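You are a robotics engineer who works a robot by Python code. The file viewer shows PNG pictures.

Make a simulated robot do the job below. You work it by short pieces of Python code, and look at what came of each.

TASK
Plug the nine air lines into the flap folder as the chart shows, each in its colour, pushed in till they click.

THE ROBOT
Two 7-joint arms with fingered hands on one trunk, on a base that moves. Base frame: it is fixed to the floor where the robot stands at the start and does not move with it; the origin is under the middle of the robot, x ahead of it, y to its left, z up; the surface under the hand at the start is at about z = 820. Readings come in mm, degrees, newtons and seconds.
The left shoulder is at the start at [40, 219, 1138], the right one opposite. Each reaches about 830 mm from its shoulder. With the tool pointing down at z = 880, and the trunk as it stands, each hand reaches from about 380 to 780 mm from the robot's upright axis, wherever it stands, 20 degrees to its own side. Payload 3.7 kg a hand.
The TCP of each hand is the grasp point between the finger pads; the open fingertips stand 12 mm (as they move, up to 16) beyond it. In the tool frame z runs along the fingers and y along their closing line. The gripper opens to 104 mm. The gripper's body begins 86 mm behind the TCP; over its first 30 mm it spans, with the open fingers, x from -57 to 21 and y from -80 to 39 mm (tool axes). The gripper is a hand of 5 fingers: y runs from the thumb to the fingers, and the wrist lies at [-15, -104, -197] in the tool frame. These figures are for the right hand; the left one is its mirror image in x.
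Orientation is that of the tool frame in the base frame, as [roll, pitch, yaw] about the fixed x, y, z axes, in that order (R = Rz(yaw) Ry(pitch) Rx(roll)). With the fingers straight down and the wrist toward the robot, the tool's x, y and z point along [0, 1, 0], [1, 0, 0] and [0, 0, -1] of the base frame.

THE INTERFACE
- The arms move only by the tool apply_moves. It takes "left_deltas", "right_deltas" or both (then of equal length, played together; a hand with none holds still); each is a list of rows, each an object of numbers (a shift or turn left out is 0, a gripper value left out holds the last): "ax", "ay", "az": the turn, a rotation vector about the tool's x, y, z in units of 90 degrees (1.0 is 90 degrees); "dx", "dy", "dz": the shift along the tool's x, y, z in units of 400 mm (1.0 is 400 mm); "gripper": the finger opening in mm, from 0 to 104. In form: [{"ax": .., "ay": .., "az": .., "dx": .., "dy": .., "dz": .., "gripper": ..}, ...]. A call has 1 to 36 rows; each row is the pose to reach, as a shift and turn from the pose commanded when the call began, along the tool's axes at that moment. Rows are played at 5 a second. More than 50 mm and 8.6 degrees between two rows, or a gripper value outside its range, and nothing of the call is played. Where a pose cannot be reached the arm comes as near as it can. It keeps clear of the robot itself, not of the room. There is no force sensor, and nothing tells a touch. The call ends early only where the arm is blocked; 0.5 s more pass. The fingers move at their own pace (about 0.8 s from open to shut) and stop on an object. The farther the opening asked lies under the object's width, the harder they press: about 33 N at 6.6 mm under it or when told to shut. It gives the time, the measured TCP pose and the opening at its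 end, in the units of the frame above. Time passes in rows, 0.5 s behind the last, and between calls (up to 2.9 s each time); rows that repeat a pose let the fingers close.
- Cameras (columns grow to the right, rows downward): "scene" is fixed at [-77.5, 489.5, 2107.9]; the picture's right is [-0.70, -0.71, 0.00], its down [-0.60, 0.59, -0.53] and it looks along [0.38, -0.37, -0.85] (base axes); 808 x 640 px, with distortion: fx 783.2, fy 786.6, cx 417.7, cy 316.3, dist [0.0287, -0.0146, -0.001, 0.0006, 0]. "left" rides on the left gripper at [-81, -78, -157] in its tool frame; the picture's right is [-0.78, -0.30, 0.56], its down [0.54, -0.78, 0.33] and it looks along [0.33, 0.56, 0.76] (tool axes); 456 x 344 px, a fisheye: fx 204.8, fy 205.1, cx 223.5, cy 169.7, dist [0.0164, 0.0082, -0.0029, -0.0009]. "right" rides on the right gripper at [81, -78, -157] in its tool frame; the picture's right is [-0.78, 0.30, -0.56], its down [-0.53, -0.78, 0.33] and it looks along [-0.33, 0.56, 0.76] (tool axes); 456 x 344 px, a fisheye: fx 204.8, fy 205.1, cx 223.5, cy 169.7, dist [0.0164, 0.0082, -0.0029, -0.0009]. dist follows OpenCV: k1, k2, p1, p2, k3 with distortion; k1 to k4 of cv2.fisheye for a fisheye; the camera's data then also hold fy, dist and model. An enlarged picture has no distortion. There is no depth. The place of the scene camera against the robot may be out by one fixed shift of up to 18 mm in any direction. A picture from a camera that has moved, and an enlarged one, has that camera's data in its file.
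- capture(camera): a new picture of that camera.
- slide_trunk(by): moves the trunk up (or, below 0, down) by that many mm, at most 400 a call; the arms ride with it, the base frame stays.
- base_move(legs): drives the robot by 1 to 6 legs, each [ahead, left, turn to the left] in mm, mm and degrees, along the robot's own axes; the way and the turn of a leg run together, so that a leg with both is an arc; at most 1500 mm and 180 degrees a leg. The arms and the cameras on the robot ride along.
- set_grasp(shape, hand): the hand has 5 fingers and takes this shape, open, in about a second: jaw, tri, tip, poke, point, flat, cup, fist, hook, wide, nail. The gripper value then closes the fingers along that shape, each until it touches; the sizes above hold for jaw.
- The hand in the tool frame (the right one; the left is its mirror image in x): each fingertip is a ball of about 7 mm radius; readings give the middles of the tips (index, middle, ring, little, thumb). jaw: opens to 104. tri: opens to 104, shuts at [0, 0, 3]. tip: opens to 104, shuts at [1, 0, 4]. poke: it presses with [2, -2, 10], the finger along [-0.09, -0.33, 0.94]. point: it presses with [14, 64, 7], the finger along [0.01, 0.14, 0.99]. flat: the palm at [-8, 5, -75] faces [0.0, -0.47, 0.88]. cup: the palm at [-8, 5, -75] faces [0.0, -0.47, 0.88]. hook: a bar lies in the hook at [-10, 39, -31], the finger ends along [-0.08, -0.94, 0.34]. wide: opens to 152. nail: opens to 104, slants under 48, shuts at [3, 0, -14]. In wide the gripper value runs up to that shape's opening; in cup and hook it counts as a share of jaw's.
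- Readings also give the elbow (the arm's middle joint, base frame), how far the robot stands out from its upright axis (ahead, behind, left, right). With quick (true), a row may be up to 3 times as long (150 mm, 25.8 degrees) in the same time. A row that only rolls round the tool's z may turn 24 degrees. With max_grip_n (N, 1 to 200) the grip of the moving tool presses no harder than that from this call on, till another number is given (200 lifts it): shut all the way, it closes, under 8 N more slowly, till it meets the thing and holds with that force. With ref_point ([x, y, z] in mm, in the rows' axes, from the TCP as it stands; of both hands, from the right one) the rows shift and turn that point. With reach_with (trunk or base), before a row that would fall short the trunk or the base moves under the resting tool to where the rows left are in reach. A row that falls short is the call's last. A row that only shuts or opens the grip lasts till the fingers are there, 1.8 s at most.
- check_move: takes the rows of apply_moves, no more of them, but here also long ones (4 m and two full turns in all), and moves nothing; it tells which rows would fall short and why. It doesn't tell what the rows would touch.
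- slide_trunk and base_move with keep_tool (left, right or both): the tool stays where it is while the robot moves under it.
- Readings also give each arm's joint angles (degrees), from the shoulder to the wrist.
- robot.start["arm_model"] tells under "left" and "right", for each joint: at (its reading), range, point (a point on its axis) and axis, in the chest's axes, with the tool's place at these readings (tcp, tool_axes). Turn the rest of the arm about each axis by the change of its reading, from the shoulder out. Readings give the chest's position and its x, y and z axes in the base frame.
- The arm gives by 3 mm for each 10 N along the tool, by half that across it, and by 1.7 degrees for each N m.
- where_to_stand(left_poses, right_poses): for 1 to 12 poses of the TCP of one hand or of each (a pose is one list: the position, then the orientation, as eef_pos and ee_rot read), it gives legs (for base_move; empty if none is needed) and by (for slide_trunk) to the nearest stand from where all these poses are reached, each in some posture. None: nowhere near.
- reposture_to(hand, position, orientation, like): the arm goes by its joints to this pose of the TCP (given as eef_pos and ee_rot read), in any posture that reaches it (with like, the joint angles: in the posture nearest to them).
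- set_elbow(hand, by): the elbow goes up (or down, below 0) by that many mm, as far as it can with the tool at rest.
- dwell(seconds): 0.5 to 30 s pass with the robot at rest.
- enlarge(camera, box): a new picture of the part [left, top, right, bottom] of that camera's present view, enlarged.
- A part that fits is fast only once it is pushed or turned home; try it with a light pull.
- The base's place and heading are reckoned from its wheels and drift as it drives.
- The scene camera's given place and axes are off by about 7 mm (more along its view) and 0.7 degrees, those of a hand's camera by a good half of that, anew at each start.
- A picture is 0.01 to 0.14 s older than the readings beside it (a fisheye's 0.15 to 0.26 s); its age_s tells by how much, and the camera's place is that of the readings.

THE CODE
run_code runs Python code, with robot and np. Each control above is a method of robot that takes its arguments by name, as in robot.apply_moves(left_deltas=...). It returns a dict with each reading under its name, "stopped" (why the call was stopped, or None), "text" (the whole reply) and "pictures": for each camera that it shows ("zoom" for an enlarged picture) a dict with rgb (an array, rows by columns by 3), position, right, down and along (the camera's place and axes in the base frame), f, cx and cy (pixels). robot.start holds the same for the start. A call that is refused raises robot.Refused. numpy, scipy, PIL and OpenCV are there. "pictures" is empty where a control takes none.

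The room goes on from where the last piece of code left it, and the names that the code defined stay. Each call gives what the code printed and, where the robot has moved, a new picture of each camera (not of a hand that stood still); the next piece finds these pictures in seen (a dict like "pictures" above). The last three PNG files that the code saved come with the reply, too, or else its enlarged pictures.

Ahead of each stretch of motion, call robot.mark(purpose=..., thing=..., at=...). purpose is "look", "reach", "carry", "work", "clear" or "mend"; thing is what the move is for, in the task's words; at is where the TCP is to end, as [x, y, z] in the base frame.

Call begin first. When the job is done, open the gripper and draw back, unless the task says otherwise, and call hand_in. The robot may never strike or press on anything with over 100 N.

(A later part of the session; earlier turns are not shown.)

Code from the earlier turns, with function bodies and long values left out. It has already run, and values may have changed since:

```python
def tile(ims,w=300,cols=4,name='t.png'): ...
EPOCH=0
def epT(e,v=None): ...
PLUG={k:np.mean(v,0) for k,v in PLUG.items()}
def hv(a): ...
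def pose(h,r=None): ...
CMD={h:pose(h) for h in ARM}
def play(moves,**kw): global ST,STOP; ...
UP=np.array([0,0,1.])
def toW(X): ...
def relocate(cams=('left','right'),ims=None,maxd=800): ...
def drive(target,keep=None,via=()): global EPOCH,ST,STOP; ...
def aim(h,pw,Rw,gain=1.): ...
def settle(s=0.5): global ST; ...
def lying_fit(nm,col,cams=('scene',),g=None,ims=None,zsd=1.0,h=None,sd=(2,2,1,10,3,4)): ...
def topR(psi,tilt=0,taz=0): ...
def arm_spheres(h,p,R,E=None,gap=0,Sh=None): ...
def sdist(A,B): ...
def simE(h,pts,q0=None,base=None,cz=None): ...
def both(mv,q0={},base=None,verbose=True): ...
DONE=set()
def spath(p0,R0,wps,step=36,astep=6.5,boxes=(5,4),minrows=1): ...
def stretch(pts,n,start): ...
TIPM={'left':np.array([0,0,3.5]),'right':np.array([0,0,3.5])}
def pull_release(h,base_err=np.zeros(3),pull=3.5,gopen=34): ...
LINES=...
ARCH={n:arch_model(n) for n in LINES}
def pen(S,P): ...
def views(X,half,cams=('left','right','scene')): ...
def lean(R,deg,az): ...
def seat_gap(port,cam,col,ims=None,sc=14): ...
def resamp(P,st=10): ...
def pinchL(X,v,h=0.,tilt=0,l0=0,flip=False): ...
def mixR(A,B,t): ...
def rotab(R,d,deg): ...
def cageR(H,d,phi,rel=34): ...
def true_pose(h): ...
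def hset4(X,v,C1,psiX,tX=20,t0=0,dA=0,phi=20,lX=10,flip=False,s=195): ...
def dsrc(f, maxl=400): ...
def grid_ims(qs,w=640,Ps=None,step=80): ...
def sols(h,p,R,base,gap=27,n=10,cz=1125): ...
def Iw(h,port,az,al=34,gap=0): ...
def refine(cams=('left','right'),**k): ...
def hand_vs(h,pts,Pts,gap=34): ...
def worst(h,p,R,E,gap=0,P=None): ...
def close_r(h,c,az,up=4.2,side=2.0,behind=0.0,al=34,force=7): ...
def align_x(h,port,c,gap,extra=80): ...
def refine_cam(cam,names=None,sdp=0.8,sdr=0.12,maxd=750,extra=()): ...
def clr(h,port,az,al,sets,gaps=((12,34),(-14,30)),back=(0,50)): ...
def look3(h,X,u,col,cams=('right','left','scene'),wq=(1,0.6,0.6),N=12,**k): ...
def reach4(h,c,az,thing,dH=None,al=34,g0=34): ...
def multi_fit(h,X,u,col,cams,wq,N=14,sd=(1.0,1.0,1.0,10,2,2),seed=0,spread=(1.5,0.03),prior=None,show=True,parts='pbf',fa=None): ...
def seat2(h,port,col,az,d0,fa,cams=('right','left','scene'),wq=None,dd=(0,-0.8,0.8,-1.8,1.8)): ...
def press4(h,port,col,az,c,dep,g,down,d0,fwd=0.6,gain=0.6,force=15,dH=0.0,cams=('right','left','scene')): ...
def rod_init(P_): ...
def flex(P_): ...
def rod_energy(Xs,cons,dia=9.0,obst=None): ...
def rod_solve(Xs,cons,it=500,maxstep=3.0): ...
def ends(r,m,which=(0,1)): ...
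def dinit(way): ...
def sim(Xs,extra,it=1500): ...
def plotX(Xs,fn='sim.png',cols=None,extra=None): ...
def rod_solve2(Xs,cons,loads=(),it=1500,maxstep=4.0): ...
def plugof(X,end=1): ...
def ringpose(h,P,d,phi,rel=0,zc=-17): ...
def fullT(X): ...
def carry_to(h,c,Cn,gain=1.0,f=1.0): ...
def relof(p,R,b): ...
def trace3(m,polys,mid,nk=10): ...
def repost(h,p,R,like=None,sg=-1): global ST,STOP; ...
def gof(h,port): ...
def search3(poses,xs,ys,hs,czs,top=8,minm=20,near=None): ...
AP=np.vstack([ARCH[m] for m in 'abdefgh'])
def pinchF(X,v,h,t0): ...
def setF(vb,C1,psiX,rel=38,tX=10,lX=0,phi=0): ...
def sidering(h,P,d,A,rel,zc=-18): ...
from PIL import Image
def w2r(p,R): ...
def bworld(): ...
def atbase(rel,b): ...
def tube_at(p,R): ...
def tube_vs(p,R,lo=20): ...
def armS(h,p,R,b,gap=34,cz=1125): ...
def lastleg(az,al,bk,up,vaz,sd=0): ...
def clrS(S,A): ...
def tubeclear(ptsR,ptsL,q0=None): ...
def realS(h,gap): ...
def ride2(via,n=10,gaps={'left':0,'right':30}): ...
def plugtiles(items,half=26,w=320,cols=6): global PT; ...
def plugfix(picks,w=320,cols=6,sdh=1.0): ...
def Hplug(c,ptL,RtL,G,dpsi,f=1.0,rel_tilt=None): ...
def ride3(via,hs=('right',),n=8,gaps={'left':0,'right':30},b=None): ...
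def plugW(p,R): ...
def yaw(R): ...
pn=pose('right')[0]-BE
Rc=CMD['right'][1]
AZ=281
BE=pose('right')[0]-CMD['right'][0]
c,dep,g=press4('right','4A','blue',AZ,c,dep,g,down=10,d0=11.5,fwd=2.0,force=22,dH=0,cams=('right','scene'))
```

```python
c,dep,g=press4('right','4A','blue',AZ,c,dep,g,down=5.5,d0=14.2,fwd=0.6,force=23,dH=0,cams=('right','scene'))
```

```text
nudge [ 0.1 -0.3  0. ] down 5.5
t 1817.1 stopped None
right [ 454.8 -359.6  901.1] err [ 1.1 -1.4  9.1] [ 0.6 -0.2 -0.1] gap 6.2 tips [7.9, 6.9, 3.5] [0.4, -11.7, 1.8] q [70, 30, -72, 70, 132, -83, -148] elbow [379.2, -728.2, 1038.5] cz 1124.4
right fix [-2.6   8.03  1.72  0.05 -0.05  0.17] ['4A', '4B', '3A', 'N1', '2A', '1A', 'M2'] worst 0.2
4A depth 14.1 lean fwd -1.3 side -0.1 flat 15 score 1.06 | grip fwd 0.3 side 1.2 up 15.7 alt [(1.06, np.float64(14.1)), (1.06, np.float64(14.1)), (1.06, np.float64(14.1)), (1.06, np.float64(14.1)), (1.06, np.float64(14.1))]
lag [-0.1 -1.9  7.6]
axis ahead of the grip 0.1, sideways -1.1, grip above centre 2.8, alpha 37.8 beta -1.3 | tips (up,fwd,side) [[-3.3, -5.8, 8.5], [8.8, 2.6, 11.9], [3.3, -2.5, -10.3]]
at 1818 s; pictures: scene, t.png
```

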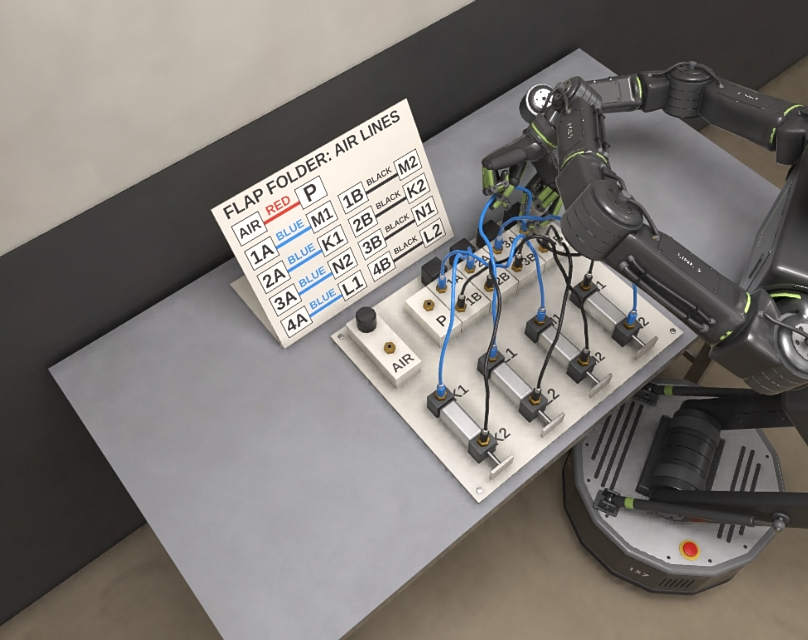

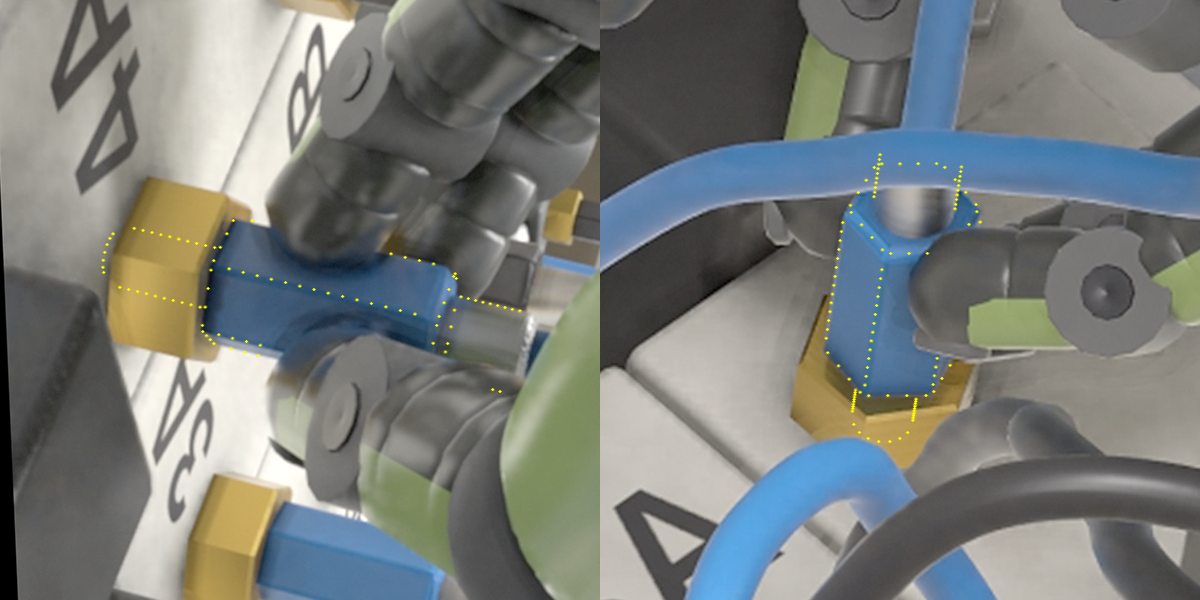

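```python
c,dep,g=press4('right','4A','blue',AZ,c,dep,g,down=2.2,d0=14.2,fwd=0.4,force=23,dH=0,cams=('right','scene'))
if dep>13.9:
    pull_release('right',BE); settle(0.5); refine(('right',))
    ims=[]; seat_gap('4A','right','blue',ims); seat_gap('4B','right','black',ims); seat_gap('3A','right','blue',ims); seat_gap('N1','right','black',ims); tile(ims,400,4,'s.png')
```

```text
nudge [ 0.1 -0.3  0. ] down 2.2
t 1818.5 stopped None
right [ 454.8 -361.5  899.4] err [ 1.1 -3.4  9.6] [ 0.7 -0.1 -0.1] gap 7.2 tips [8.0, 6.5, 2.9] [-1.3, -12.3, 2.5] q [70, 30, -72, 70, 132, -83, -148] elbow [382.8, -728.7, 1037.9] cz 1124.2
right fix [-0.89  6.32  0.72  0.05 -0.12  0.14] ['4A', '4B', '3A', 'N1', '2A', '1A', 'M2'] worst 0.2
4A depth 14.4 lean fwd -1.2 side 0.3 flat 17 score 1.03 | grip fwd -0.7 side 1.1 up 13.5 alt [(1.03, np.float64(14.4)), (1.03, np.float64(14.4)), (1.03, np.float64(14.4)), (1.03, np.float64(14.4)), (1.02, np.float64(14.4))]
lag [-0.3 -3.9  8. ]
axis ahead of the grip 0.9, sideways -0.9, grip above centre 0.9, alpha 37.8 beta -0.9 | tips (up,fwd,side) [[-4.9, -7.2, 7.8], [7.4, 4.8, 11.4], [4.5, -1.2, -10.6]]
t 1820.6 stopped None
right [ 453.6 -362.4  899.3] err [ 0.2 -0.3 -0.5] [0.1 0.1 0. ] gap 31.7 tips [7.9, 23.4, 3.8] [-1.0, -26.5, 2.5] q [72, 31, -74, 71, 133, -82, -147] elbow [382.6, -732.3, 1041.6] cz 1122.2
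right fix [-1.53  6.06  2.03  0.03 -0.08  0.2 ] ['4A', '4B', '3A', 'N1', '2A', '1A', 'M2'] worst 0.15
4A right gap -1.79 edge 3.1
4B right gap 3.90 edge 2.4
3A right gap -2.67 edge 1.6
N1 right gap 7.38 edge 6.4
at 1821 s; pictures: scene, right, t.png, s.png
```

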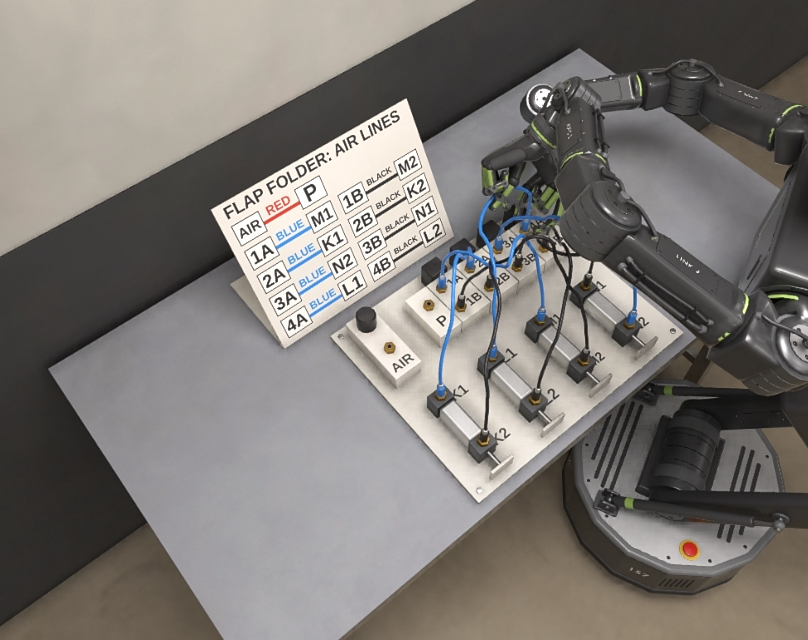

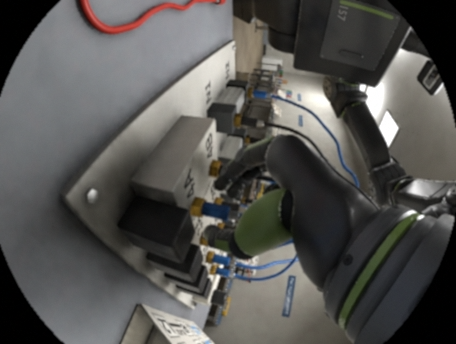

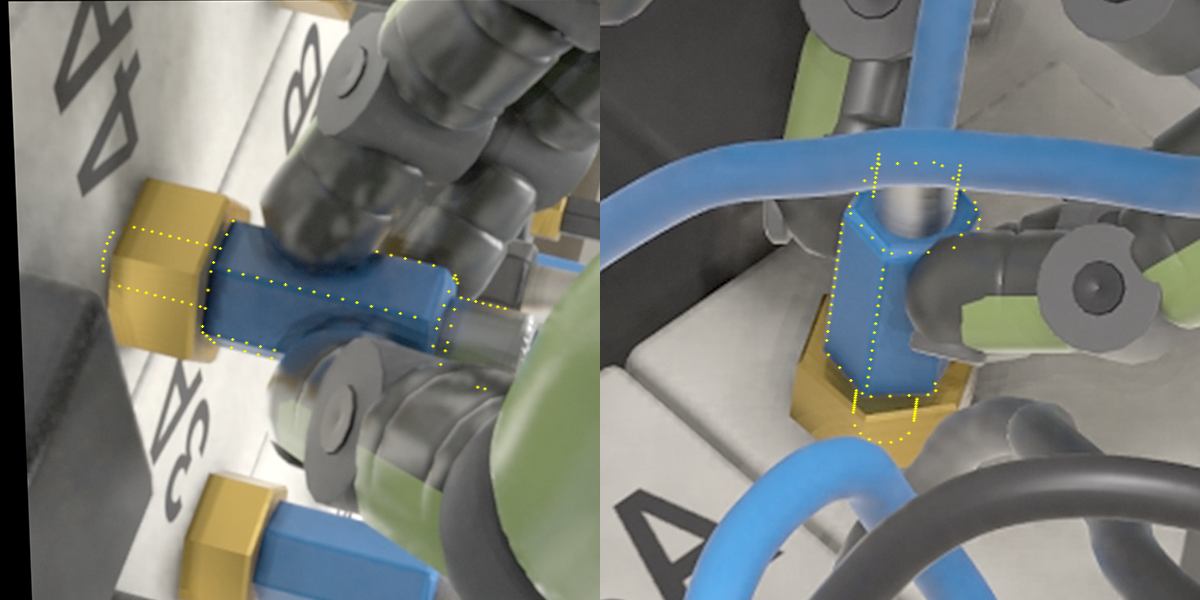

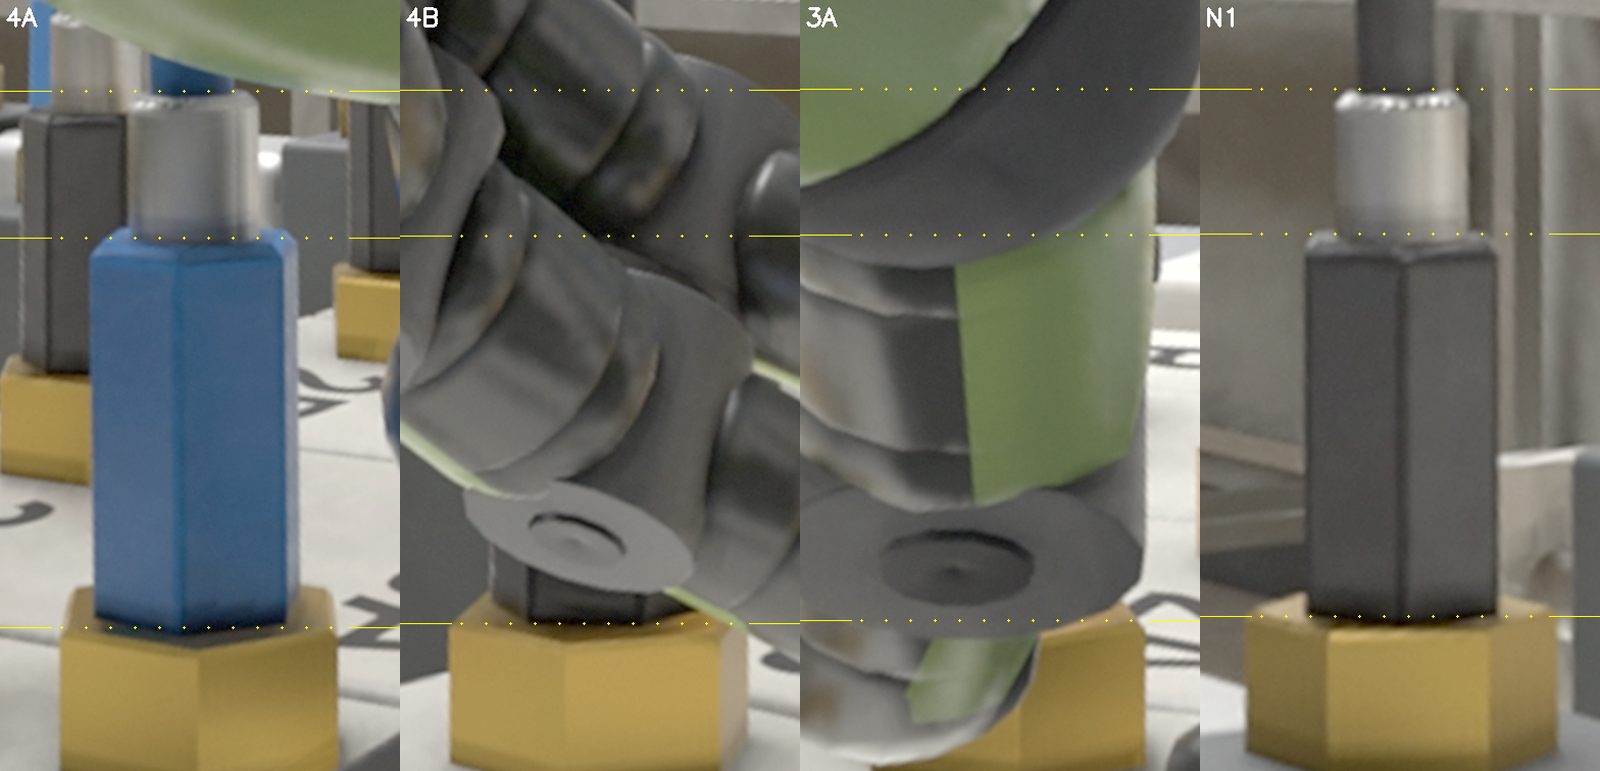

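```python
DONE.add('4A')
for f in (pinchL,hset4,cageR,ringpose,sidering,setF,pinchF,lying_fit,topR,rotab): dsrc(f)
print(PLUG['reda'],PLUG['redb'])
```

```text
pinchL (X, v, h=0.0, tilt=0, l0=0, flip=False)
  v 2 [] X 'left' == flip bool(!=) pop_jump_if_fa -90 jump_forward 90 + ->psi; lean topR ('psi', 'tilt') v 2 [] ()/3 ('l0', 'psi') 180 + ()/3 ->R;
  X np .array v 0 [] v 1 [] ZP h + l3 ()/1 R TIPM X [] @ - R t3 RET
hset4 (X, v, C1, psiX, tX=20, t0=0, dA=0, phi=20, lX=10, flip=False, s=195)
  OTHER X [] ->('H', 'X'); 'left' bool(==) pop_jump_if_fa -1 jump_forward 1 ->('sg', 'psiX'); sg 90 * - ->azP; lean topR ('psiX', 'tX') azP ()/3 ('lX', 'psiX') 180 + ()/3 ->('R1', 'azP'); dA + ->azT;
  hv azT ()/1 np .cos np .radians 47 ()/1 ()/1 * UP np .sin np .radians 47 ()/1 ()/1 * + ->d; s 195 / ->k; np .array C1 ()/1 hv ('azP', 'dA') 2 / + ()/1 20 135 k * + * - UP 125 k 1.3 ** * * - ->XH; cageR H d ('phi', 'sg') * ()/3 ->RH;
  pinchL ('X', 'v') 0 ('t0', 'flip') ('flip',) ()/5 X np .array C1 ()/1 R1 TIPM X [] @ - R1 t3 H XH RH None None s2 2 t2 [] 18 * + RH t3 l3 RET
cageR (H, d, phi, rel=34)
  np .degrees np .arctan2 d 1 [] d 0 [] ()/2 ()/1 ->az; np .degrees np .arcsin d 2 [] ()/1 ()/1 ->('sl', 'H'); 'right' bool(==) pop_jump_if_fa az 90 - jump_forward az 90 + ->psi;
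  rotab topR ('psi', 'sl') rel - az 180 + ()/3 ('d', 'phi') ()/3 RET
ringpose (h, P, d, phi, rel=0, zc=-17)
  np .array d float ()/2 ->('d', 'd'); np .linalg .norm d ()/1 /= ->d;
  DOWN DOWN d @ d * - ->('z', 'z'); np .linalg .norm z ()/1 /= ->z;
  h 'right' bool(==) pop_jump_if_fa d jump_forward d neg ->x;
  np .array x np .cross ('z', 'x') ()/2 z l3 ()/1 .T ->R;
  np .radians phi ()/1 ->a; np .cos a ()/1 R None None s2 2 t2 [] * np .sin a ()/1 R None None s2 1 t2 [] * + ->z2;
  np .radians rel ()/1 ->b; np .cos b ()/1 z2 * np .sin b ()/1 d * + ->z3; np .cos b ()/1 d * np .sin b ()/1 z2 * - ->d3;
  h 'right' bool(==) pop_jump_if_fa d3 jump_forward d3 neg ->x;
  np .array x np .cross ('z3', 'x') ()/2 z3 l3 ()/1 .T ->R;
  np .array P float ()/2 R None None s2 2 t2 [] zc * - R t2 RET
sidering (h, P, d, A, rel, zc=-18)
  d np .linalg .norm d ()/1 / ->d; hv A ()/1 neg ->('D', 'D'); ('D', 'd') @ d * - ->('D', 'D'); np .linalg .norm D ()/1 /= ->D; np .radians rel ()/1 ->r_;
  np .cos r_ ()/1 D * np .sin r_ ()/1 d * - ->z; np .cos r_ ()/1 d * np .sin r_ ()/1 D * + ->ix;
  h 'right' bool(==) pop_jump_if_fa ix jump_forward ix neg ->x;
  np .array x np .cross ('z', 'x') ()/2 z l3 ()/1 .T ->R;
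  ('P', 'z') zc * - R t2 RET
setF (vb, C1, psiX, rel=38, tX=10, lX=0, phi=0)
  np .array C1 float ()/2 ->('C1', 'psiX'); 90 - ->azT;
  lean lean topR psiX ()/1 ('tX', 'azT') 180 + ()/3 ('lX', 'psiX') 180 + ()/3 ->R1; hv azT ()/1 np .cos np .radians 55 ()/1 ()/1 * UP np .sin np .radians 55 ()/1 ()/1 * - neg ->dT;
  C1 hv azT ()/1 130 * + UP 140 * - ->XH; cageR 'left' ('dT', 'phi') rel ()/4 ->RH;
  pinchF 'right' vb 0 tX ()/4 'right' ('C1', 'R1') TIPM 'right' [] @ - R1 t3 'left' ('XH', 'RH') None None s2 2 t2 [] 18 * + RH t3 l3 RET
pinchF (X, v, h, t0)
  pinchL ('X', 'v') ('h', 't0') True ('flip',) ()/5 RET
lying_fit (nm, col, cams=('scene',), g=None, ims=None, zsd=1.0, h=None, sd=(2, 2, 1, 10, 3, 4))
  g pop_jump_if_no PLUG nm [] jump_forward g ->g; np .array g 0 [] g 1 [] ZP l3 ()/1 ->('X', 'cams'); get_iter c swap l0 swap get_iter for_iter ->c; zoomw ('c', 'X') 36 cap c ()/1 ()/4 1 [] list_append jump_backward end_for ->qs; ->c; qs get_iter q swap l0 swap get_iter for_iter ->('q', 'q'); pop_jump_if_no jump_backward q list_append jump_backward end_for ->qs; ->q;
  zsd t1 <code> make_function set_function_a ->pri;
  enumerate (0, 0, 15, -15, 30) ()/1 get_iter i ro swap l0 swap get_iter for_iter unpack_sequenc ->('i', 'ro'); cem_plug ('qs', 'X') t1 frame hv g 2 [] ()/1 np .radians ro ()/1 ()/2 + ('h', 'col') ('i', 'sd') pri ('seed', 'sd', 'prior') ()/7 list_append jump_backward end_for ->res; ->i; ->ro;
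  res .sort <code> make_function ('key',) ()/1 res 0 [] unpack_sequenc ->c; ->s; ->_;
  np .array c 0 [] 0 [] c 0 [] 1 [] np .degrees np .arctan2 c 1 [] 1 [] c 1 [] 0 [] ()/2 ()/1 l3 ()/1 ->v; np .degrees np .arctan2 c 2 [] 2 [] c 2 [] np .cross UP c 1 [] ()/2 @ ()/2 ()/1 30 + 60 % 30 - ->roll;
  print ('nm', 'cams') v .round 1 ()/1 'z %.1f pitch %.1f roll %.0f score %.2f' c 0 [] 2 [] np .degrees np .arcsin c 1 [] 2 [] ()/1 ()/1 roll s t4 % 'next' res 1 [] 0 [] 0 [] c 0 [] - .round 1 ()/1 ()/6 v PLUG nm store_subscr
  ims pop_jump_if_no ims show_fit ('qs', 'c') h 400 ('w',) ()/4 += ->ims;
  c RET
  swap
  swap ->c; reraise
  swap
  swap ->q; reraise
  swap
  swap ->ro; ->i; reraise
topR (psi, tilt=0, taz=0)
  hv psi ()/1 ->y; np .array np .cross y DOWN ()/2 y DOWN l3 ()/1 .T ->R;
  Rot .from_rotvec np .cross UP hv taz ()/1 ()/2 np .radians tilt ()/1 * ()/1 .as_matrix ()/0 R @ RET
rotab (R, d, deg)
  Rot .from_rotvec np .array d ()/1 np .linalg .norm d ()/1 / np .radians deg ()/1 * ()/1 .as_matrix ()/0 R @ RET
[ 208.63565309 -496.9712885   177.26735587] [ 206.13286828 -538.70588395  177.31058483]
at 1821 s; pictures: none, as the robot has not moved
```

```python
def setFL(vb,C1,psiX,rel=38,tX=10,lX=0,phi=0,t0=10):
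    C1=np.array(C1,float); azT=psiX+90
    R1=lean(lean(topR(psiX),tX,azT+180),lX,psiX+180); dT=-(hv(azT)*np.cos(np.radians(55))-UP*np.sin(np.radians(55)))
    XH=C1+hv(azT)*130-UP*140; RH=cageR('right',dT,phi,rel)
    return [pinchF('left',vb,0,t0),('left',C1-R1@TIPM['left'],R1),('right',XH+RH[:,2]*18,RH)]
vb=PLUG['redb']
for C1,psiX,phi in (((250,-560,1035),267,0),((250,-560,1035),267,-20),((250,-560,1035),267,20),((270,-560,1035),285,0),((270,-560,1035),300,0)):
    ps=setFL(vb,C1,psiX,phi=phi); S=[arm_spheres(h,p,R,None,30) for h,p,R in ps]
    print(C1,psiX,phi,'gap',round(sdist(S[1],S[2])[0]),'arch',[round(-pen(s,AP).max()) for s in S],'low',[round((s[:,2]-s[:,3]).min()) for s in S],ps[2][1].round(),ps[2][2][:,2].round(2))
    o=search3(ps,range(-340,-99,60),range(-760,-479,70),range(-30,46,15),(1125,),top=3,minm=15,near=(-11,-479))
```

```text
(250, -560, 1035) 267 0 gap 58 arch [74, 195, 163] low [822, 1028, 867] [ 375. -567.  878.] [-0.29  0.02 -0.96]
   ((-220, -690, 30, 1125), [36, 26, 46], [68, 194, 188])
   ((-220, -620, 15, 1125), [48, 40, 28], [47, 173, 188])
   ((-220, -620, 30, 1125), [29, 19, 44], [61, 189, 188])
(250, -560, 1035) 267 -20 gap 60 arch [74, 195, 174] low [822, 1028, 863] [ 376. -562.  878.] [-0.24  0.28 -0.93]
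   ((-220, -690, 15, 1125), [48, 44, 43], [60, 174, 211])
   ((-220, -620, 15, 1125), [48, 40, 50], [47, 173, 211])
   ((-220, -690, 30, 1125), [36, 26, 54], [68, 194, 211])
(250, -560, 1035) 267 20 gap 53 arch [74, 195, 160] low [822, 1028, 864] [ 375. -571.  878.] [-0.27 -0.26 -0.93]
   ((-220, -690, 30, 1125), [36, 26, 23], [68, 194, 167])
   ((-220, -620, 30, 1125), [29, 19, 32], [61, 189, 167])
   ((-160, -550, 30, 1125), [26, 18, 38], [37, 171, 167])
(270, -560, 1035) 285 0 gap 58 arch [74, 205, 124] low [822, 1028, 867] [ 390. -528.  878.] [-0.28 -0.08 -0.96]
   ((-220, -620, 30, 1125), [29, 19, 23], [61, 197, 139])
   ((-160, -550, 30, 1125), [26, 18, 38], [37, 179, 139])
   ((-160, -550, 15, 1125), [37, 36, 32], [19, 160, 139])
(270, -560, 1035) 300 0 gap 58 arch [74, 224, 94] low [822, 1028, 867] [ 378. -498.  878.] [-0.25 -0.15 -0.96]
   ((-160, -550, 30, 1125), [26, 18, 32], [37, 196, 95])
   ((-100, -550, 30, 1125), [31, 23, 37], [20, 180, 95])
   ((-160, -550, 15, 1125), [37, 35, 23], [19, 171, 95])
at 1821 s; pictures: none, as the robot has not moved
```

```python
ptR,RtR=true_pose('right'); ptL,RtL=true_pose('left')
_,p_,RR=Iw('right','4A',268,al=45,gap=25)
WR=[(ptR+28*hv(281)+14*UP,RtR),(ptR+80*hv(281)+45*UP,mixR(RtR,RR,0.5)),(np.array([480,-510,1000.]),RR)]
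ptsR=spath(*CMD['right'],[aim('right',*w) for w in WR],step=24,astep=4)
p1=ptL+np.array([-12,-20,24.]); p2=p1-62*RtL[:,2]
a=spath(*CMD['left'],[aim('left',p1,RtL)],step=10,astep=4,boxes=(3,2)); t1=a[-1]
b=spath(*t1,[aim('left',p2,RtL)],step=16,astep=4,boxes=(3,2))
ptsL=[CMD['left']]*4+a+[t1]*3+b; gL=[0]*(4+len(a))+[20,42,50]+[50]*len(b)
both({'left':ptsL,'right':ptsR})
robot.mark(purpose='clear',thing='blue air line 4A-L1',at=ptsL[-1][0].tolist())
play({'left':(ptsL,gL),'right':(ptsR,34)}); settle(0.8)
refine(('left','right'))
QS=views(np.array([410,-220,1020.]),190); Image.fromarray(grid_ims(QS)).save('t.png')
```

```text
left 21 rows; min margin 11 end 11 jump 4 q [121, -12, -110, 59, 88, -104, 58] elbow [ 220. -252. 1276.]
right 15 rows; min margin 21 end 21 jump 3 q [87, 56, -80, 83, 143, -93, -142] elbow [ 343. -851. 1115.]
  arms gap 44 at row 8 spheres [25, 19] end 71
t 1825.7 stopped None
left [ 470.  -317.2 1090.1] err [-0.1 -1.8  0.2] [ 0.1 -0.1 -0. ] gap 50.5 tips [0.0, 31.9, 4.0] [-0.1, -33.0, 3.1] q [115, -9, -99, 61, 75, -111, 58] elbow [234.0, -238.0, 1253.8] cz 1122.5
right [ 465.6 -523.6  997.4] err [ 0.7  0.7 -0.8] [-0.1  0.2  0. ] gap 35.1 tips [7.9, 24.1, 3.7] [-0.1, -24.7, 3.2] q [80, 55, -70, 84, 139, -95, -139] elbow [349.9, -849.1, 1095.2] cz 1122.5
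left fix [ 0.6   1.82  0.24 -0.05 -0.15  0.1 ] ['4A', '4B', '3A', '3B', 'N1', '2A', '2B'] worst 0.12
right fix [-2.24  6.37  1.67  0.01 -0.08  0.11] ['4A', '4B', '3A', '3B', 'N1', '2A', 'N2'] worst 0.16
at 1826 s; pictures: scene, right, left, t.png
```

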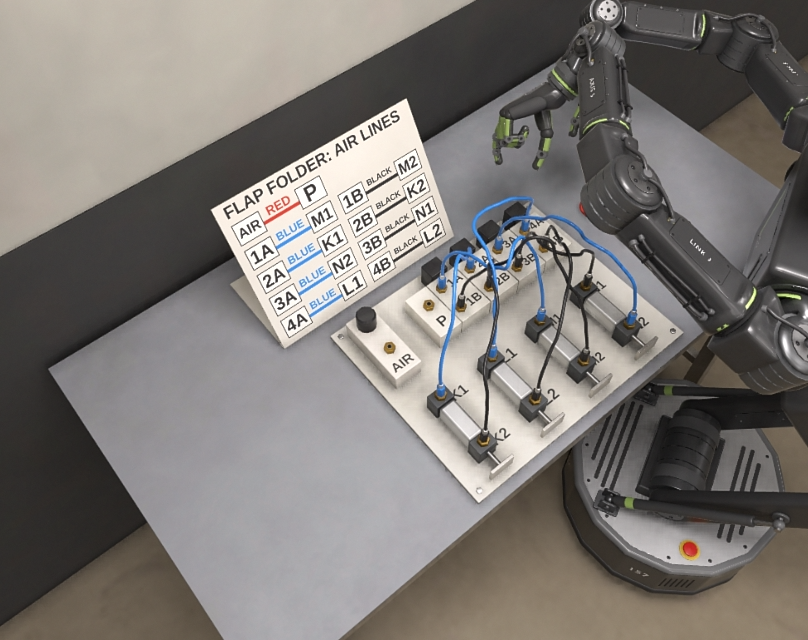

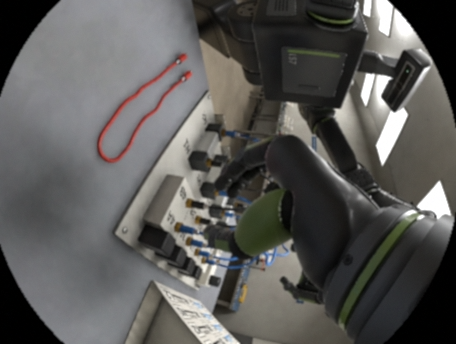

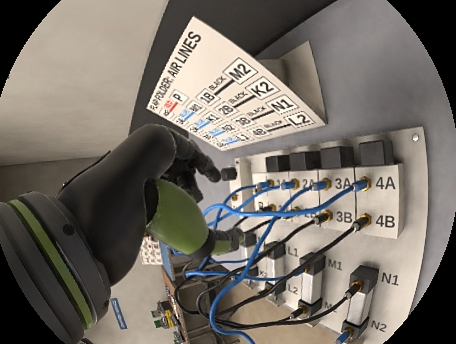

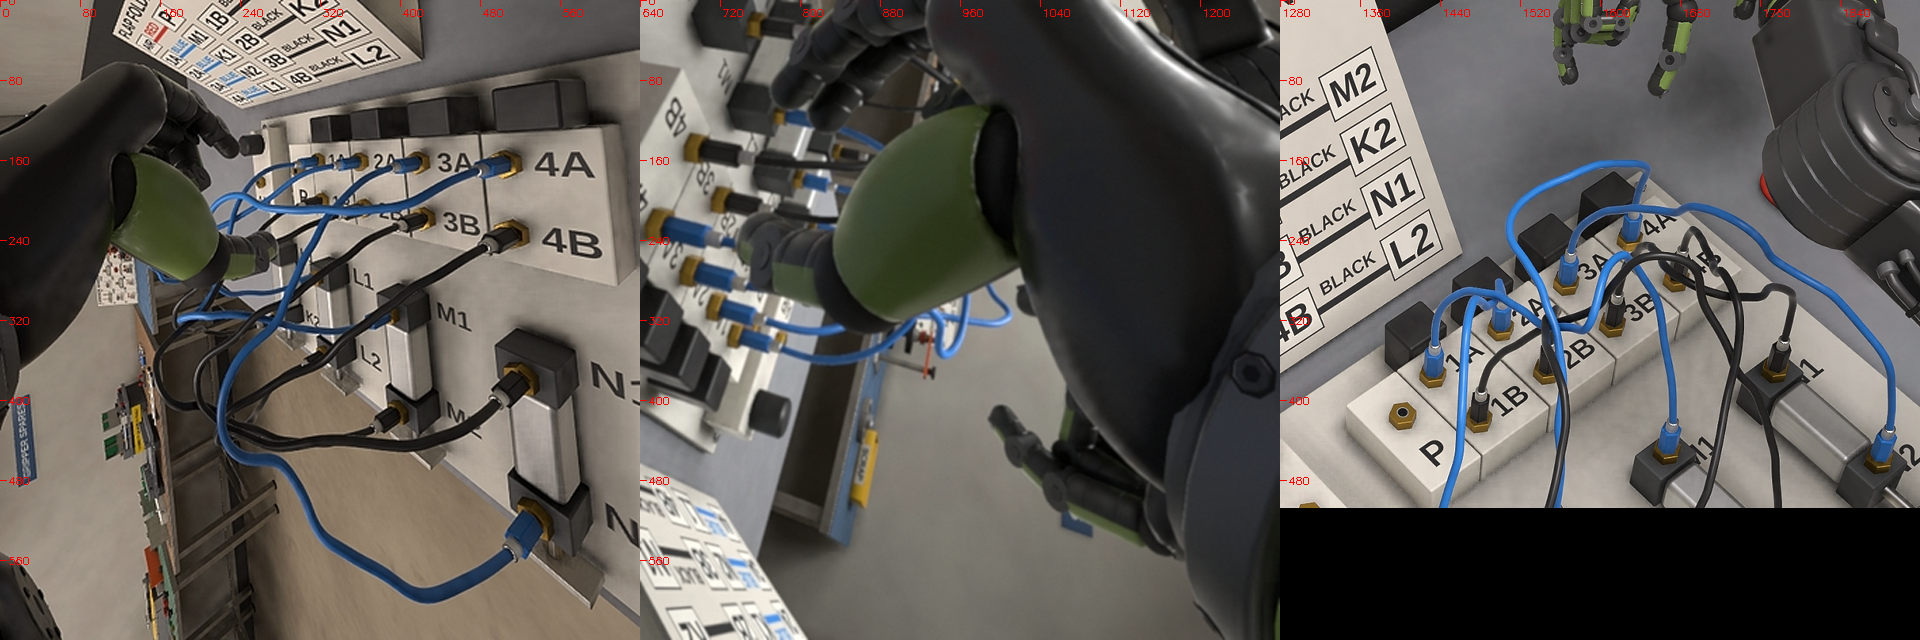

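```python
ptL,RtL=true_pose('left'); R2=topR(-25)
ptsL=spath(*CMD['left'],[aim('left',ptL+np.array([-4,-8,50.]),mixR(RtL,R2,0.35)),aim('left',np.array([445,-330,1185.]),R2)],step=20,astep=6)
both({'left':ptsL})
robot.mark(purpose='clear',thing='blue air line 4A-L1',at=ptsL[-1][0].tolist())
play({'left':(ptsL,list(np.linspace(50,27,len(ptsL))))})
STAND=(-220,-640,15); ride3([STAND],hs=('left','right'))
robot.mark(purpose='reach',thing='red air line',at=[241,-524,1185])
drive(STAND); ims=[]; relocate(ims=ims); refine(('left','right')); print(bworld())
QS=views(np.array([390,-150,1010.]),230); Image.fromarray(grid_ims(QS,Ps=[ARCH[m] for m in 'abdefgh'])).save('t.png')
```

```text
left 18 rows; min margin 5 end 42 jump 7 q [123, 22, -87, 84, 105, -73, 23] elbow [ 151.  -84. 1286.]
  arms gap 72 at row 0 spheres [25, 21] end 192
t 1830.5 stopped None
left [ 432.3 -343.6 1182.5] err [-0.7 -1.8 -0.8] [0.2 0.2 0.2] gap 25.4 tips [-0.3, 19.7, 3.4] [0.7, -20.2, 2.9] q [111, 20, -69, 85, 92, -85, 25] elbow [178.8, -86.7, 1234.8] cz 1121.7
(-220, -640, 15) {'left': [111, 126, 146, 168, 185, 207, 231, 247], 'right': [182, 203, 229, 258, 287, 318, 352, 383]}
legs [[-246.8, -93.1, -4.2]] now [-239.3 -642.3   13.9] stopped None t 1832.8 [('left', [227.0, -540.0, 1184.0]), ('right', [246.0, -721.0, 998.0])]
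drift [16.22 -0.49  1.25] n [('left', 4), ('right', 0)] rms 1.51
left fix [ 3.73  3.15 -1.39 -0.18  0.31 -0.01] ['P', 'N2', '4B', 'M2'] worst 0.11
right no ports; last fix kept
[-223.08302879 -642.78502706   15.15423963]
at 1833 s; pictures: scene, right, left, t.png
```

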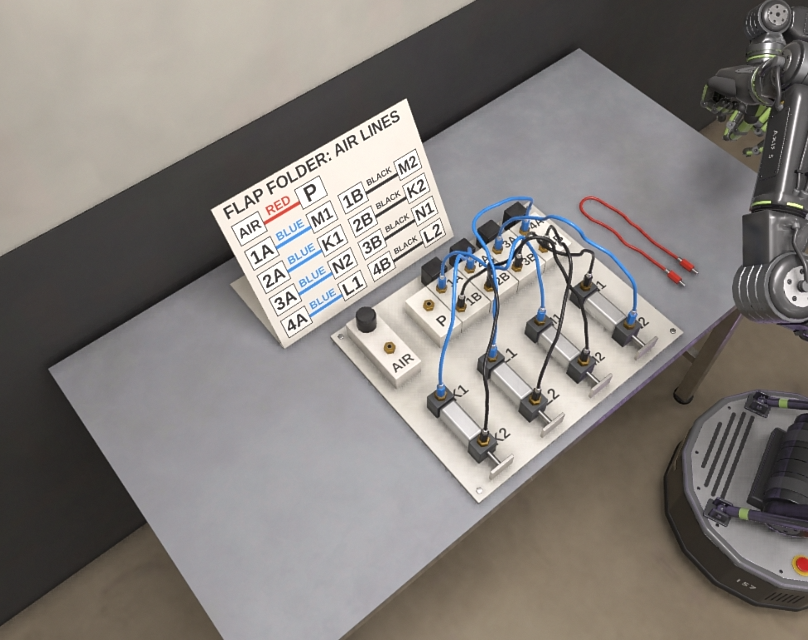

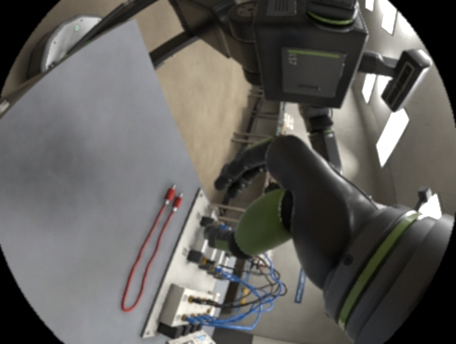

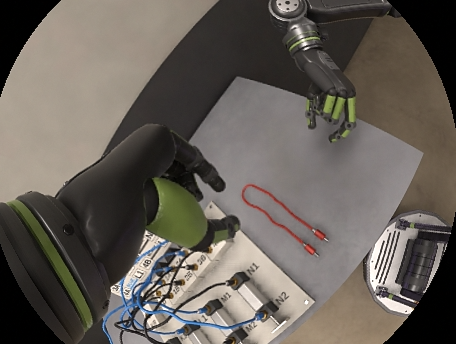

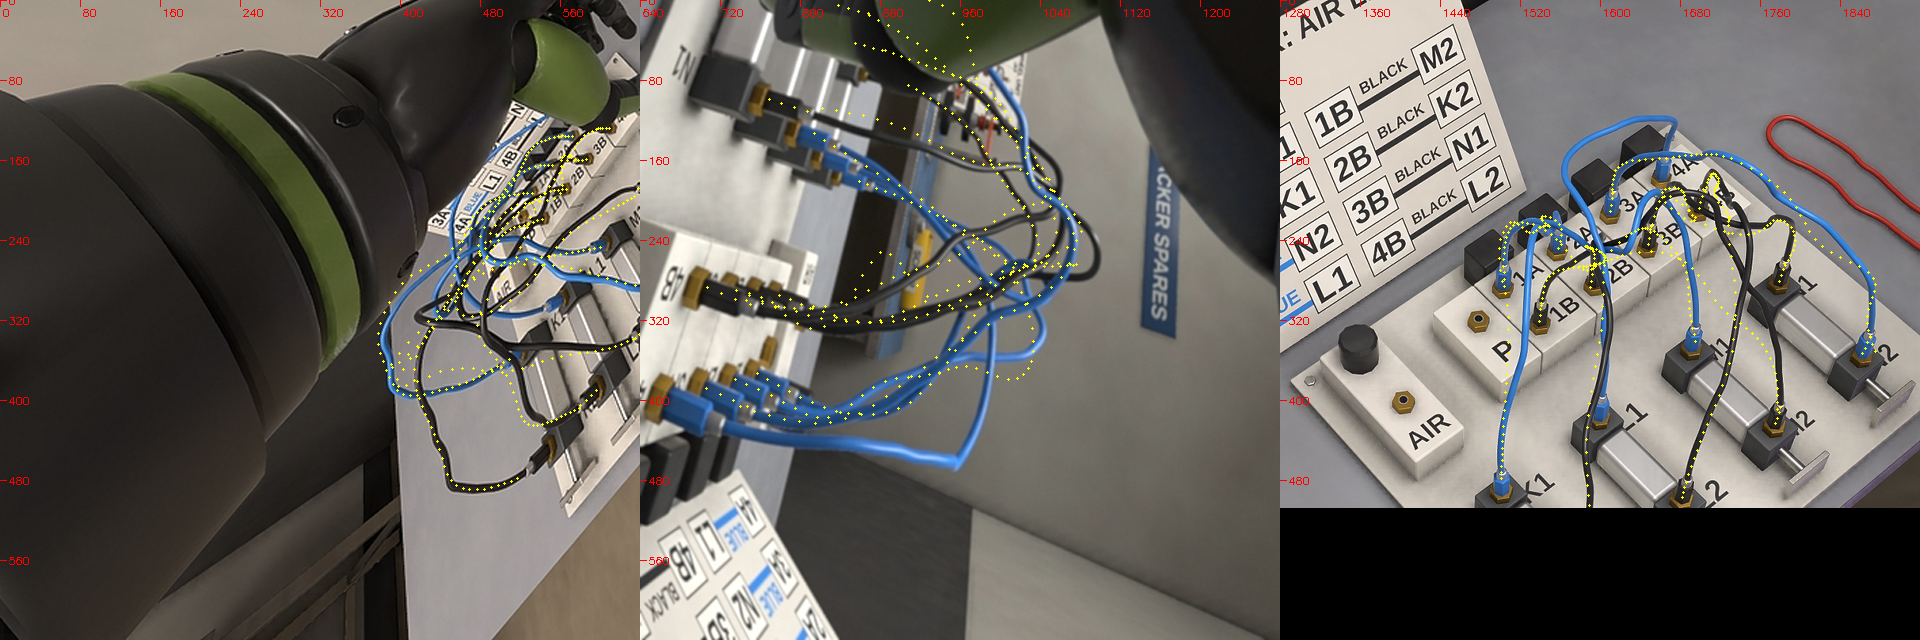

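```python
dsrc(trace3)
ARCH_old={m:ARCH[m].copy() for m in ARCH}
try:
    trace3('c',[None,[(690,410),(760,440),(860,455),(955,465),(975,430),(988,380),(990,330),(965,275),(920,220),(880,187),(850,172)],[(1663,165),(1675,128),(1640,118),(1590,135),(1565,165),(1575,205),(1600,250),(1608,320),(1603,400)]],[(475,-320,1000),(470,-250,1060),(400,-170,1070),(340,-105,1000)])
except Exception as e: print(e)
print(LINES['c'],ARCH['c'][::4].round().astype(int).tolist())
ims=[]; lying_fit('redb','red',cams=('scene','left'),ims=ims); lying_fit('reda','red',cams=('scene','left'),ims=ims); tile(ims,400,4,'s.png')
```

```text
trace3 (m, polys, mid, nk=10)
  LINES m [] None 2 binary_slice unpack_sequenc ->('a', 'b_');
  np .array PP a ()/1 UP 36 * + PP a ()/1 UP 70 * + l2 mid get_iter x swap l0 swap get_iter for_iter ->x; np .array x float ()/2 list_append jump_backward end_for swap ->x; + PP b_ ()/1 UP 70 * + PP b_ ()/1 UP 36 * + l2 + ()/1 ->P0;
  curve_fit3 QS ('polys', 'P0') nk ('nk',) ()/4 ->T;
  print m len T ()/1 10 * T None None 4 s3 [] .round 0 ()/1 .astype int ()/1 .tolist ()/0 ()/3
  np .vstack (0, 10, 20, 30) get_iter z swap l0 swap get_iter for_iter ->z; PP a ()/1 UP z * + list_append jump_backward end_for swap ->z; T (30, 20, 10, 0) get_iter z swap l0 swap get_iter for_iter ->z; PP b_ ()/1 UP z * + list_append jump_backward end_for swap ->z; l3 ()/1 RET
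  swap
  swap ->x; reraise
  swap
  swap ->z; reraise
  swap
  swap ->z; reraise
rms 0.28
c 540 [[471, -344, 899], [469, -350, 938], [466, -339, 975], [464, -310, 1003], [464, -280, 1029], [467, -245, 1047], [469, -205, 1054], [457, -168, 1059], [426, -144, 1063], [390, -135, 1052], [365, -127, 1022], [347, -114, 989], [334, -99, 954], [328, -94, 915]]
('4A', 'L1', 'blue') [[469, -343, 884], [469, -343, 924], [463, -332, 960], [450, -309, 990], [436, -286, 1020], [423, -262, 1049], [409, -239, 1079], [394, -212, 1099], [379, -185, 1073], [365, -162, 1044], [352, -139, 1014], [338, -115, 984], [325, -92, 955], [321, -86, 917]]
redb ('scene', 'left') [ 204.8 -538.4  176.5] z 829.7 pitch -0.1 roll 1 score 0.99 next [-0.  0.  0.]
reda ('scene', 'left') [ 204.9 -496.8  174.4] z 830.1 pitch -0.1 roll 6 score 1.03 next [-0. -0.  0.]
at 1833 s; pictures: s.png
```

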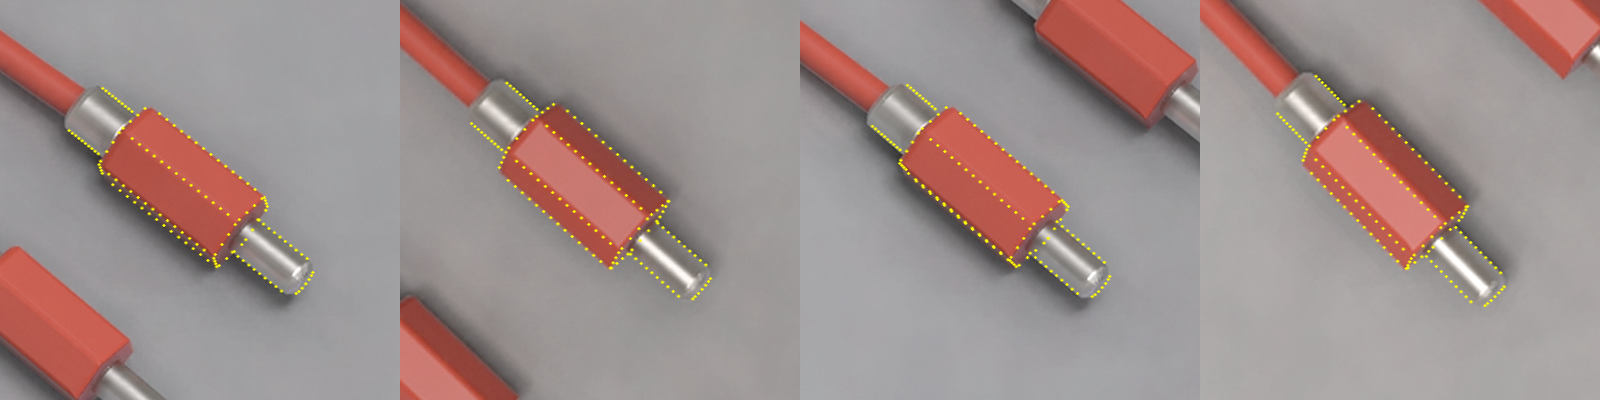

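```python
ARCH['c']=trace3('c',[None,[(690,410),(760,440),(860,455),(955,465),(975,430),(988,380),(990,330),(965,275),(920,220),(880,187),(850,172)],[(1663,165),(1675,128),(1640,118),(1590,135),(1565,165),(1575,205),(1600,250),(1608,320),(1603,400)]],[(475,-320,1000),(470,-250,1060),(400,-170,1070),(340,-105,1000)])
AP=np.vstack([ARCH[m] for m in 'abcdefgh']); ASET={m:resamp(ARCH[m],5) for m in 'abcdefgh'}
X='left'; H='right'; vb=PLUG['redb']; T0=10; C1=(250,-560,1035)
ps=setFL(vb,C1,267,phi=-20,t0=T0)
_,pp,Rp=pinchF('left',vb,20,T0); tL=aim('left',pp,Rp)
pc,Rc=CMD['left']
ptsL=spath(pc,Rc,[(0.5*(pc+tL[0])+np.array([0,-10,0]),mixR(Rc,tL[1],0.75)),(tL[0]+UP*45,tL[1]),tL],step=30,astep=6.5)
pW=ps[2][1]-80*ps[2][2][:,2]+np.array([20,-75,20.]); tR=aim('right',pW,ps[2][2]); print(pW)
ptsR=spath(*CMD['right'],[tR],step=20,astep=5)
both({'left':ptsL,'right':ptsR})
O=simE('left',ptsL); Re,t_=epT(EPOCH); print([round(-pen(arm_spheres('left',toW(p),Re@R,toW(o[1]),27),AP).max()) for (p,R),o in zip(ptsL,O)])
```

```text
rms 0.28
c 540 [[471, -344, 899], [469, -350, 938], [466, -339, 975], [464, -310, 1003], [464, -280, 1029], [467, -245, 1047], [469, -205, 1054], [457, -168, 1059], [426, -144, 1063], [390, -135, 1052], [365, -127, 1022], [347, -114, 989], [334, -99, 954], [328, -94, 915]]
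[ 414.63925454 -659.31311814  972.6008992 ]
left 21 rows; min margin 31 end 47 jump 7 q [74, 28, -82, 97, 96, -59, -50] elbow [ -15. -221. 1046.]
right 30 rows; min margin 21 end 40 jump 6 q [83, 37, -73, 52, 123, -72, -41] elbow [ 151. -946. 1099.]
  arms gap 83 at row 11 spheres [3, 3] end 185
[255, 254, 252, 249, 244, 238, 229, 215, 201, 184, 167, 149, 131, 113, 96, 82, 71, 65, 62, 60, 60]
at 1833 s; pictures: none, as the robot has not moved
```

```python
robot.mark(purpose='reach',thing='red air line',at=tL[0].tolist())
r=robot.set_grasp(shape='tip',hand='right'); ST=r
n=len(ptsR)
play({'left':(stretch(ptsL,n,CMD['left']),27),'right':(ptsR,list(np.linspace(90,40,n)))}); settle(0.8)
refine(('left','right'))
ims=[]; cp_=lying_fit('redb','red',cams=('left',),g=vb,ims=ims,h='left',zsd=0.3); tile(ims,500,2,'s.png'); print(true_pose('left')[0],pp)
```

```text
t 1840.1 stopped None
left [ 186.8 -547.7  854.2] err [-0.6  2.3  0.8] [ 0.1  0.5 -0. ] gap 25.4 tips [-0.3, 19.7, 3.4] [0.7, -20.2, 2.9] q [68, 28, -74, 97, 92, -64, -51] elbow [-26.0, -227.8, 1022.5] cz 1123.9
right [ 397.7 -670.4  972.4] err [ 3.5 -0.9 -0.6] [ 0.1 -0.5  0.1] gap 40.9 tips [-0.3, 27.3, 4.0] [-0.3, -27.9, 3.1] q [90, 38, -88, 53, 135, -67, -45] elbow [149.5, -954.0, 1123.3] cz 1123.9
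left no ports; last fix kept
right fix [-0.2   2.47  0.22  0.03 -0.09 -0.02] ['4B', '4A', 'N1', 'N2'] worst 0.14
redb ('left',) [ 205.3 -537.2  176.5] z 829.5 pitch -0.0 roll 0 score 1.11 next [-0.  0.  0.]
[ 199.13439676 -537.99127966  856.35328743] [ 203.76510785 -538.63839291  853.44962804]
at 1841 s; pictures: scene, right, left, s.png
```

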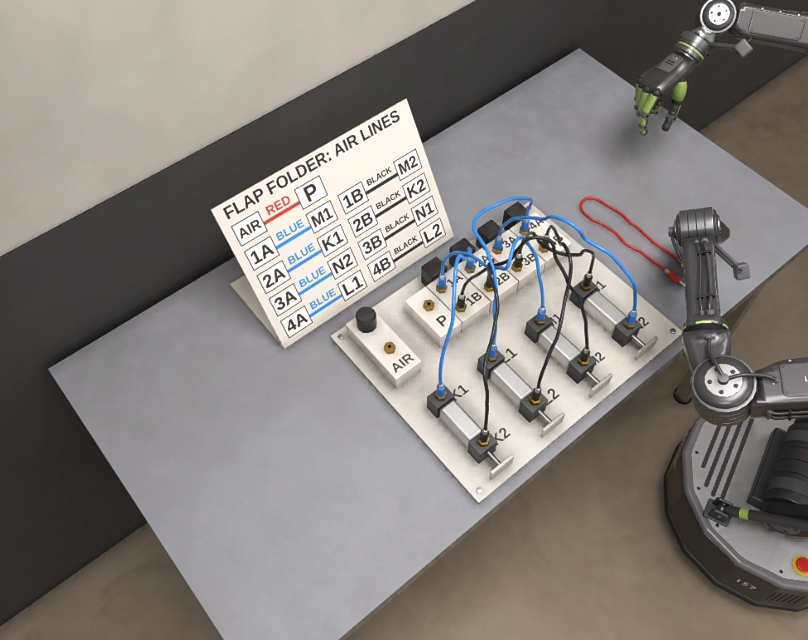

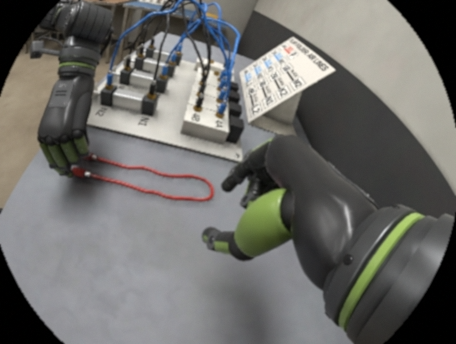

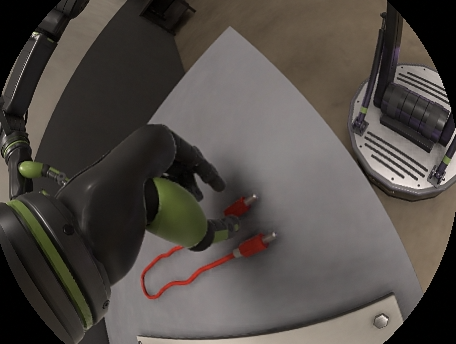

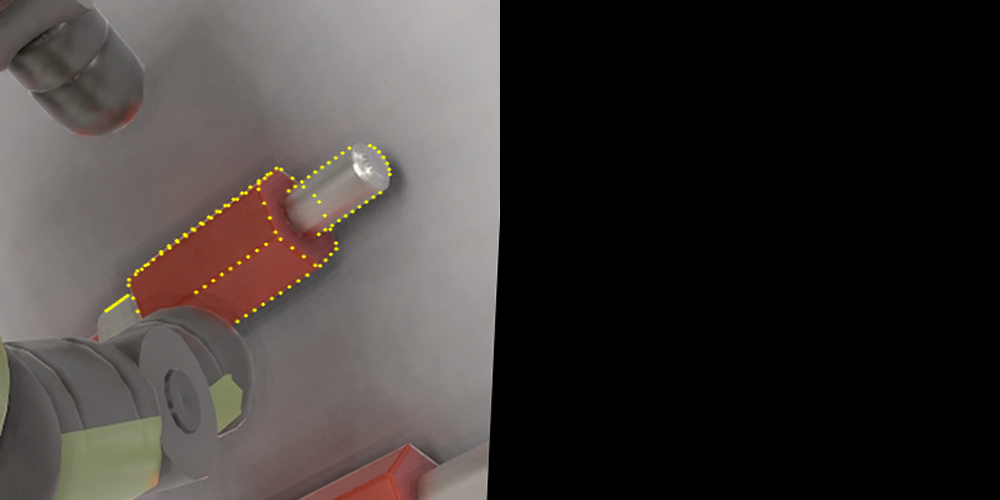

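```python
vb=PLUG['redb']; _,pp,Rp=pinchF('left',vb,-1.4,T0); t=aim('left',pp,Rp); pc,Rc=CMD['left']
lat=np.r_[(t[0]-pc)[:2],0]; dz=(t[0]-pc)[2]
pts=[(pc+0.6*lat+UP*dz*0.2,t[1]),(pc+lat+UP*dz*0.5,t[1]),(pc+lat+UP*dz*0.82,t[1]),t,t,t]
robot.mark(purpose='reach',thing='red air line',at=t[0].tolist())
play({'left':(pts,[27,27,25,23,20,0])},max_grip_n=12); settle(0.5)
ims=[]; cp_=lying_fit('redb','red',cams=('left','right'),g=vb,ims=ims,h='left',zsd=1.0); tile(ims,500,2,'s.png')
pt,Rt=true_pose('left'); print('in tool',(Rt.T@(cp_[0]-pt)).round(1),(Rt.T@cp_[1]).round(2),TIPM['left'],ST['left_fingertips'])
```

```text
t 1843.1 stopped None
left [ 192.4 -548.9  832.1] err [-0.1  0.7  3. ] [-0.1  0.2  0.1] gap 17.8 tips [-1.0, 10.3, 2.1] [0.5, -12.0, 0.7] q [66, 27, -75, 94, 91, -63, -53] elbow [-27.5, -231.8, 1011.9] cz 1123.9
redb ('left', 'right') [ 203.  -540.4  176. ] z 829.6 pitch 0.2 roll -3 score 0.71 next [-0.  0.  0.]
in tool [-0.6  0.1  3.9] [-0.98 -0.01 -0.18] [ 0.3 -0.3  4. ] [[-1.2, 11.3, 2.1], [7.7, -2.7, -58.9], [25.7, -5.6, -65.2], [36.3, -6.4, -70.3], [0.5, -12.0, 0.7]]
at 1844 s; pictures: scene, left, s.png
```

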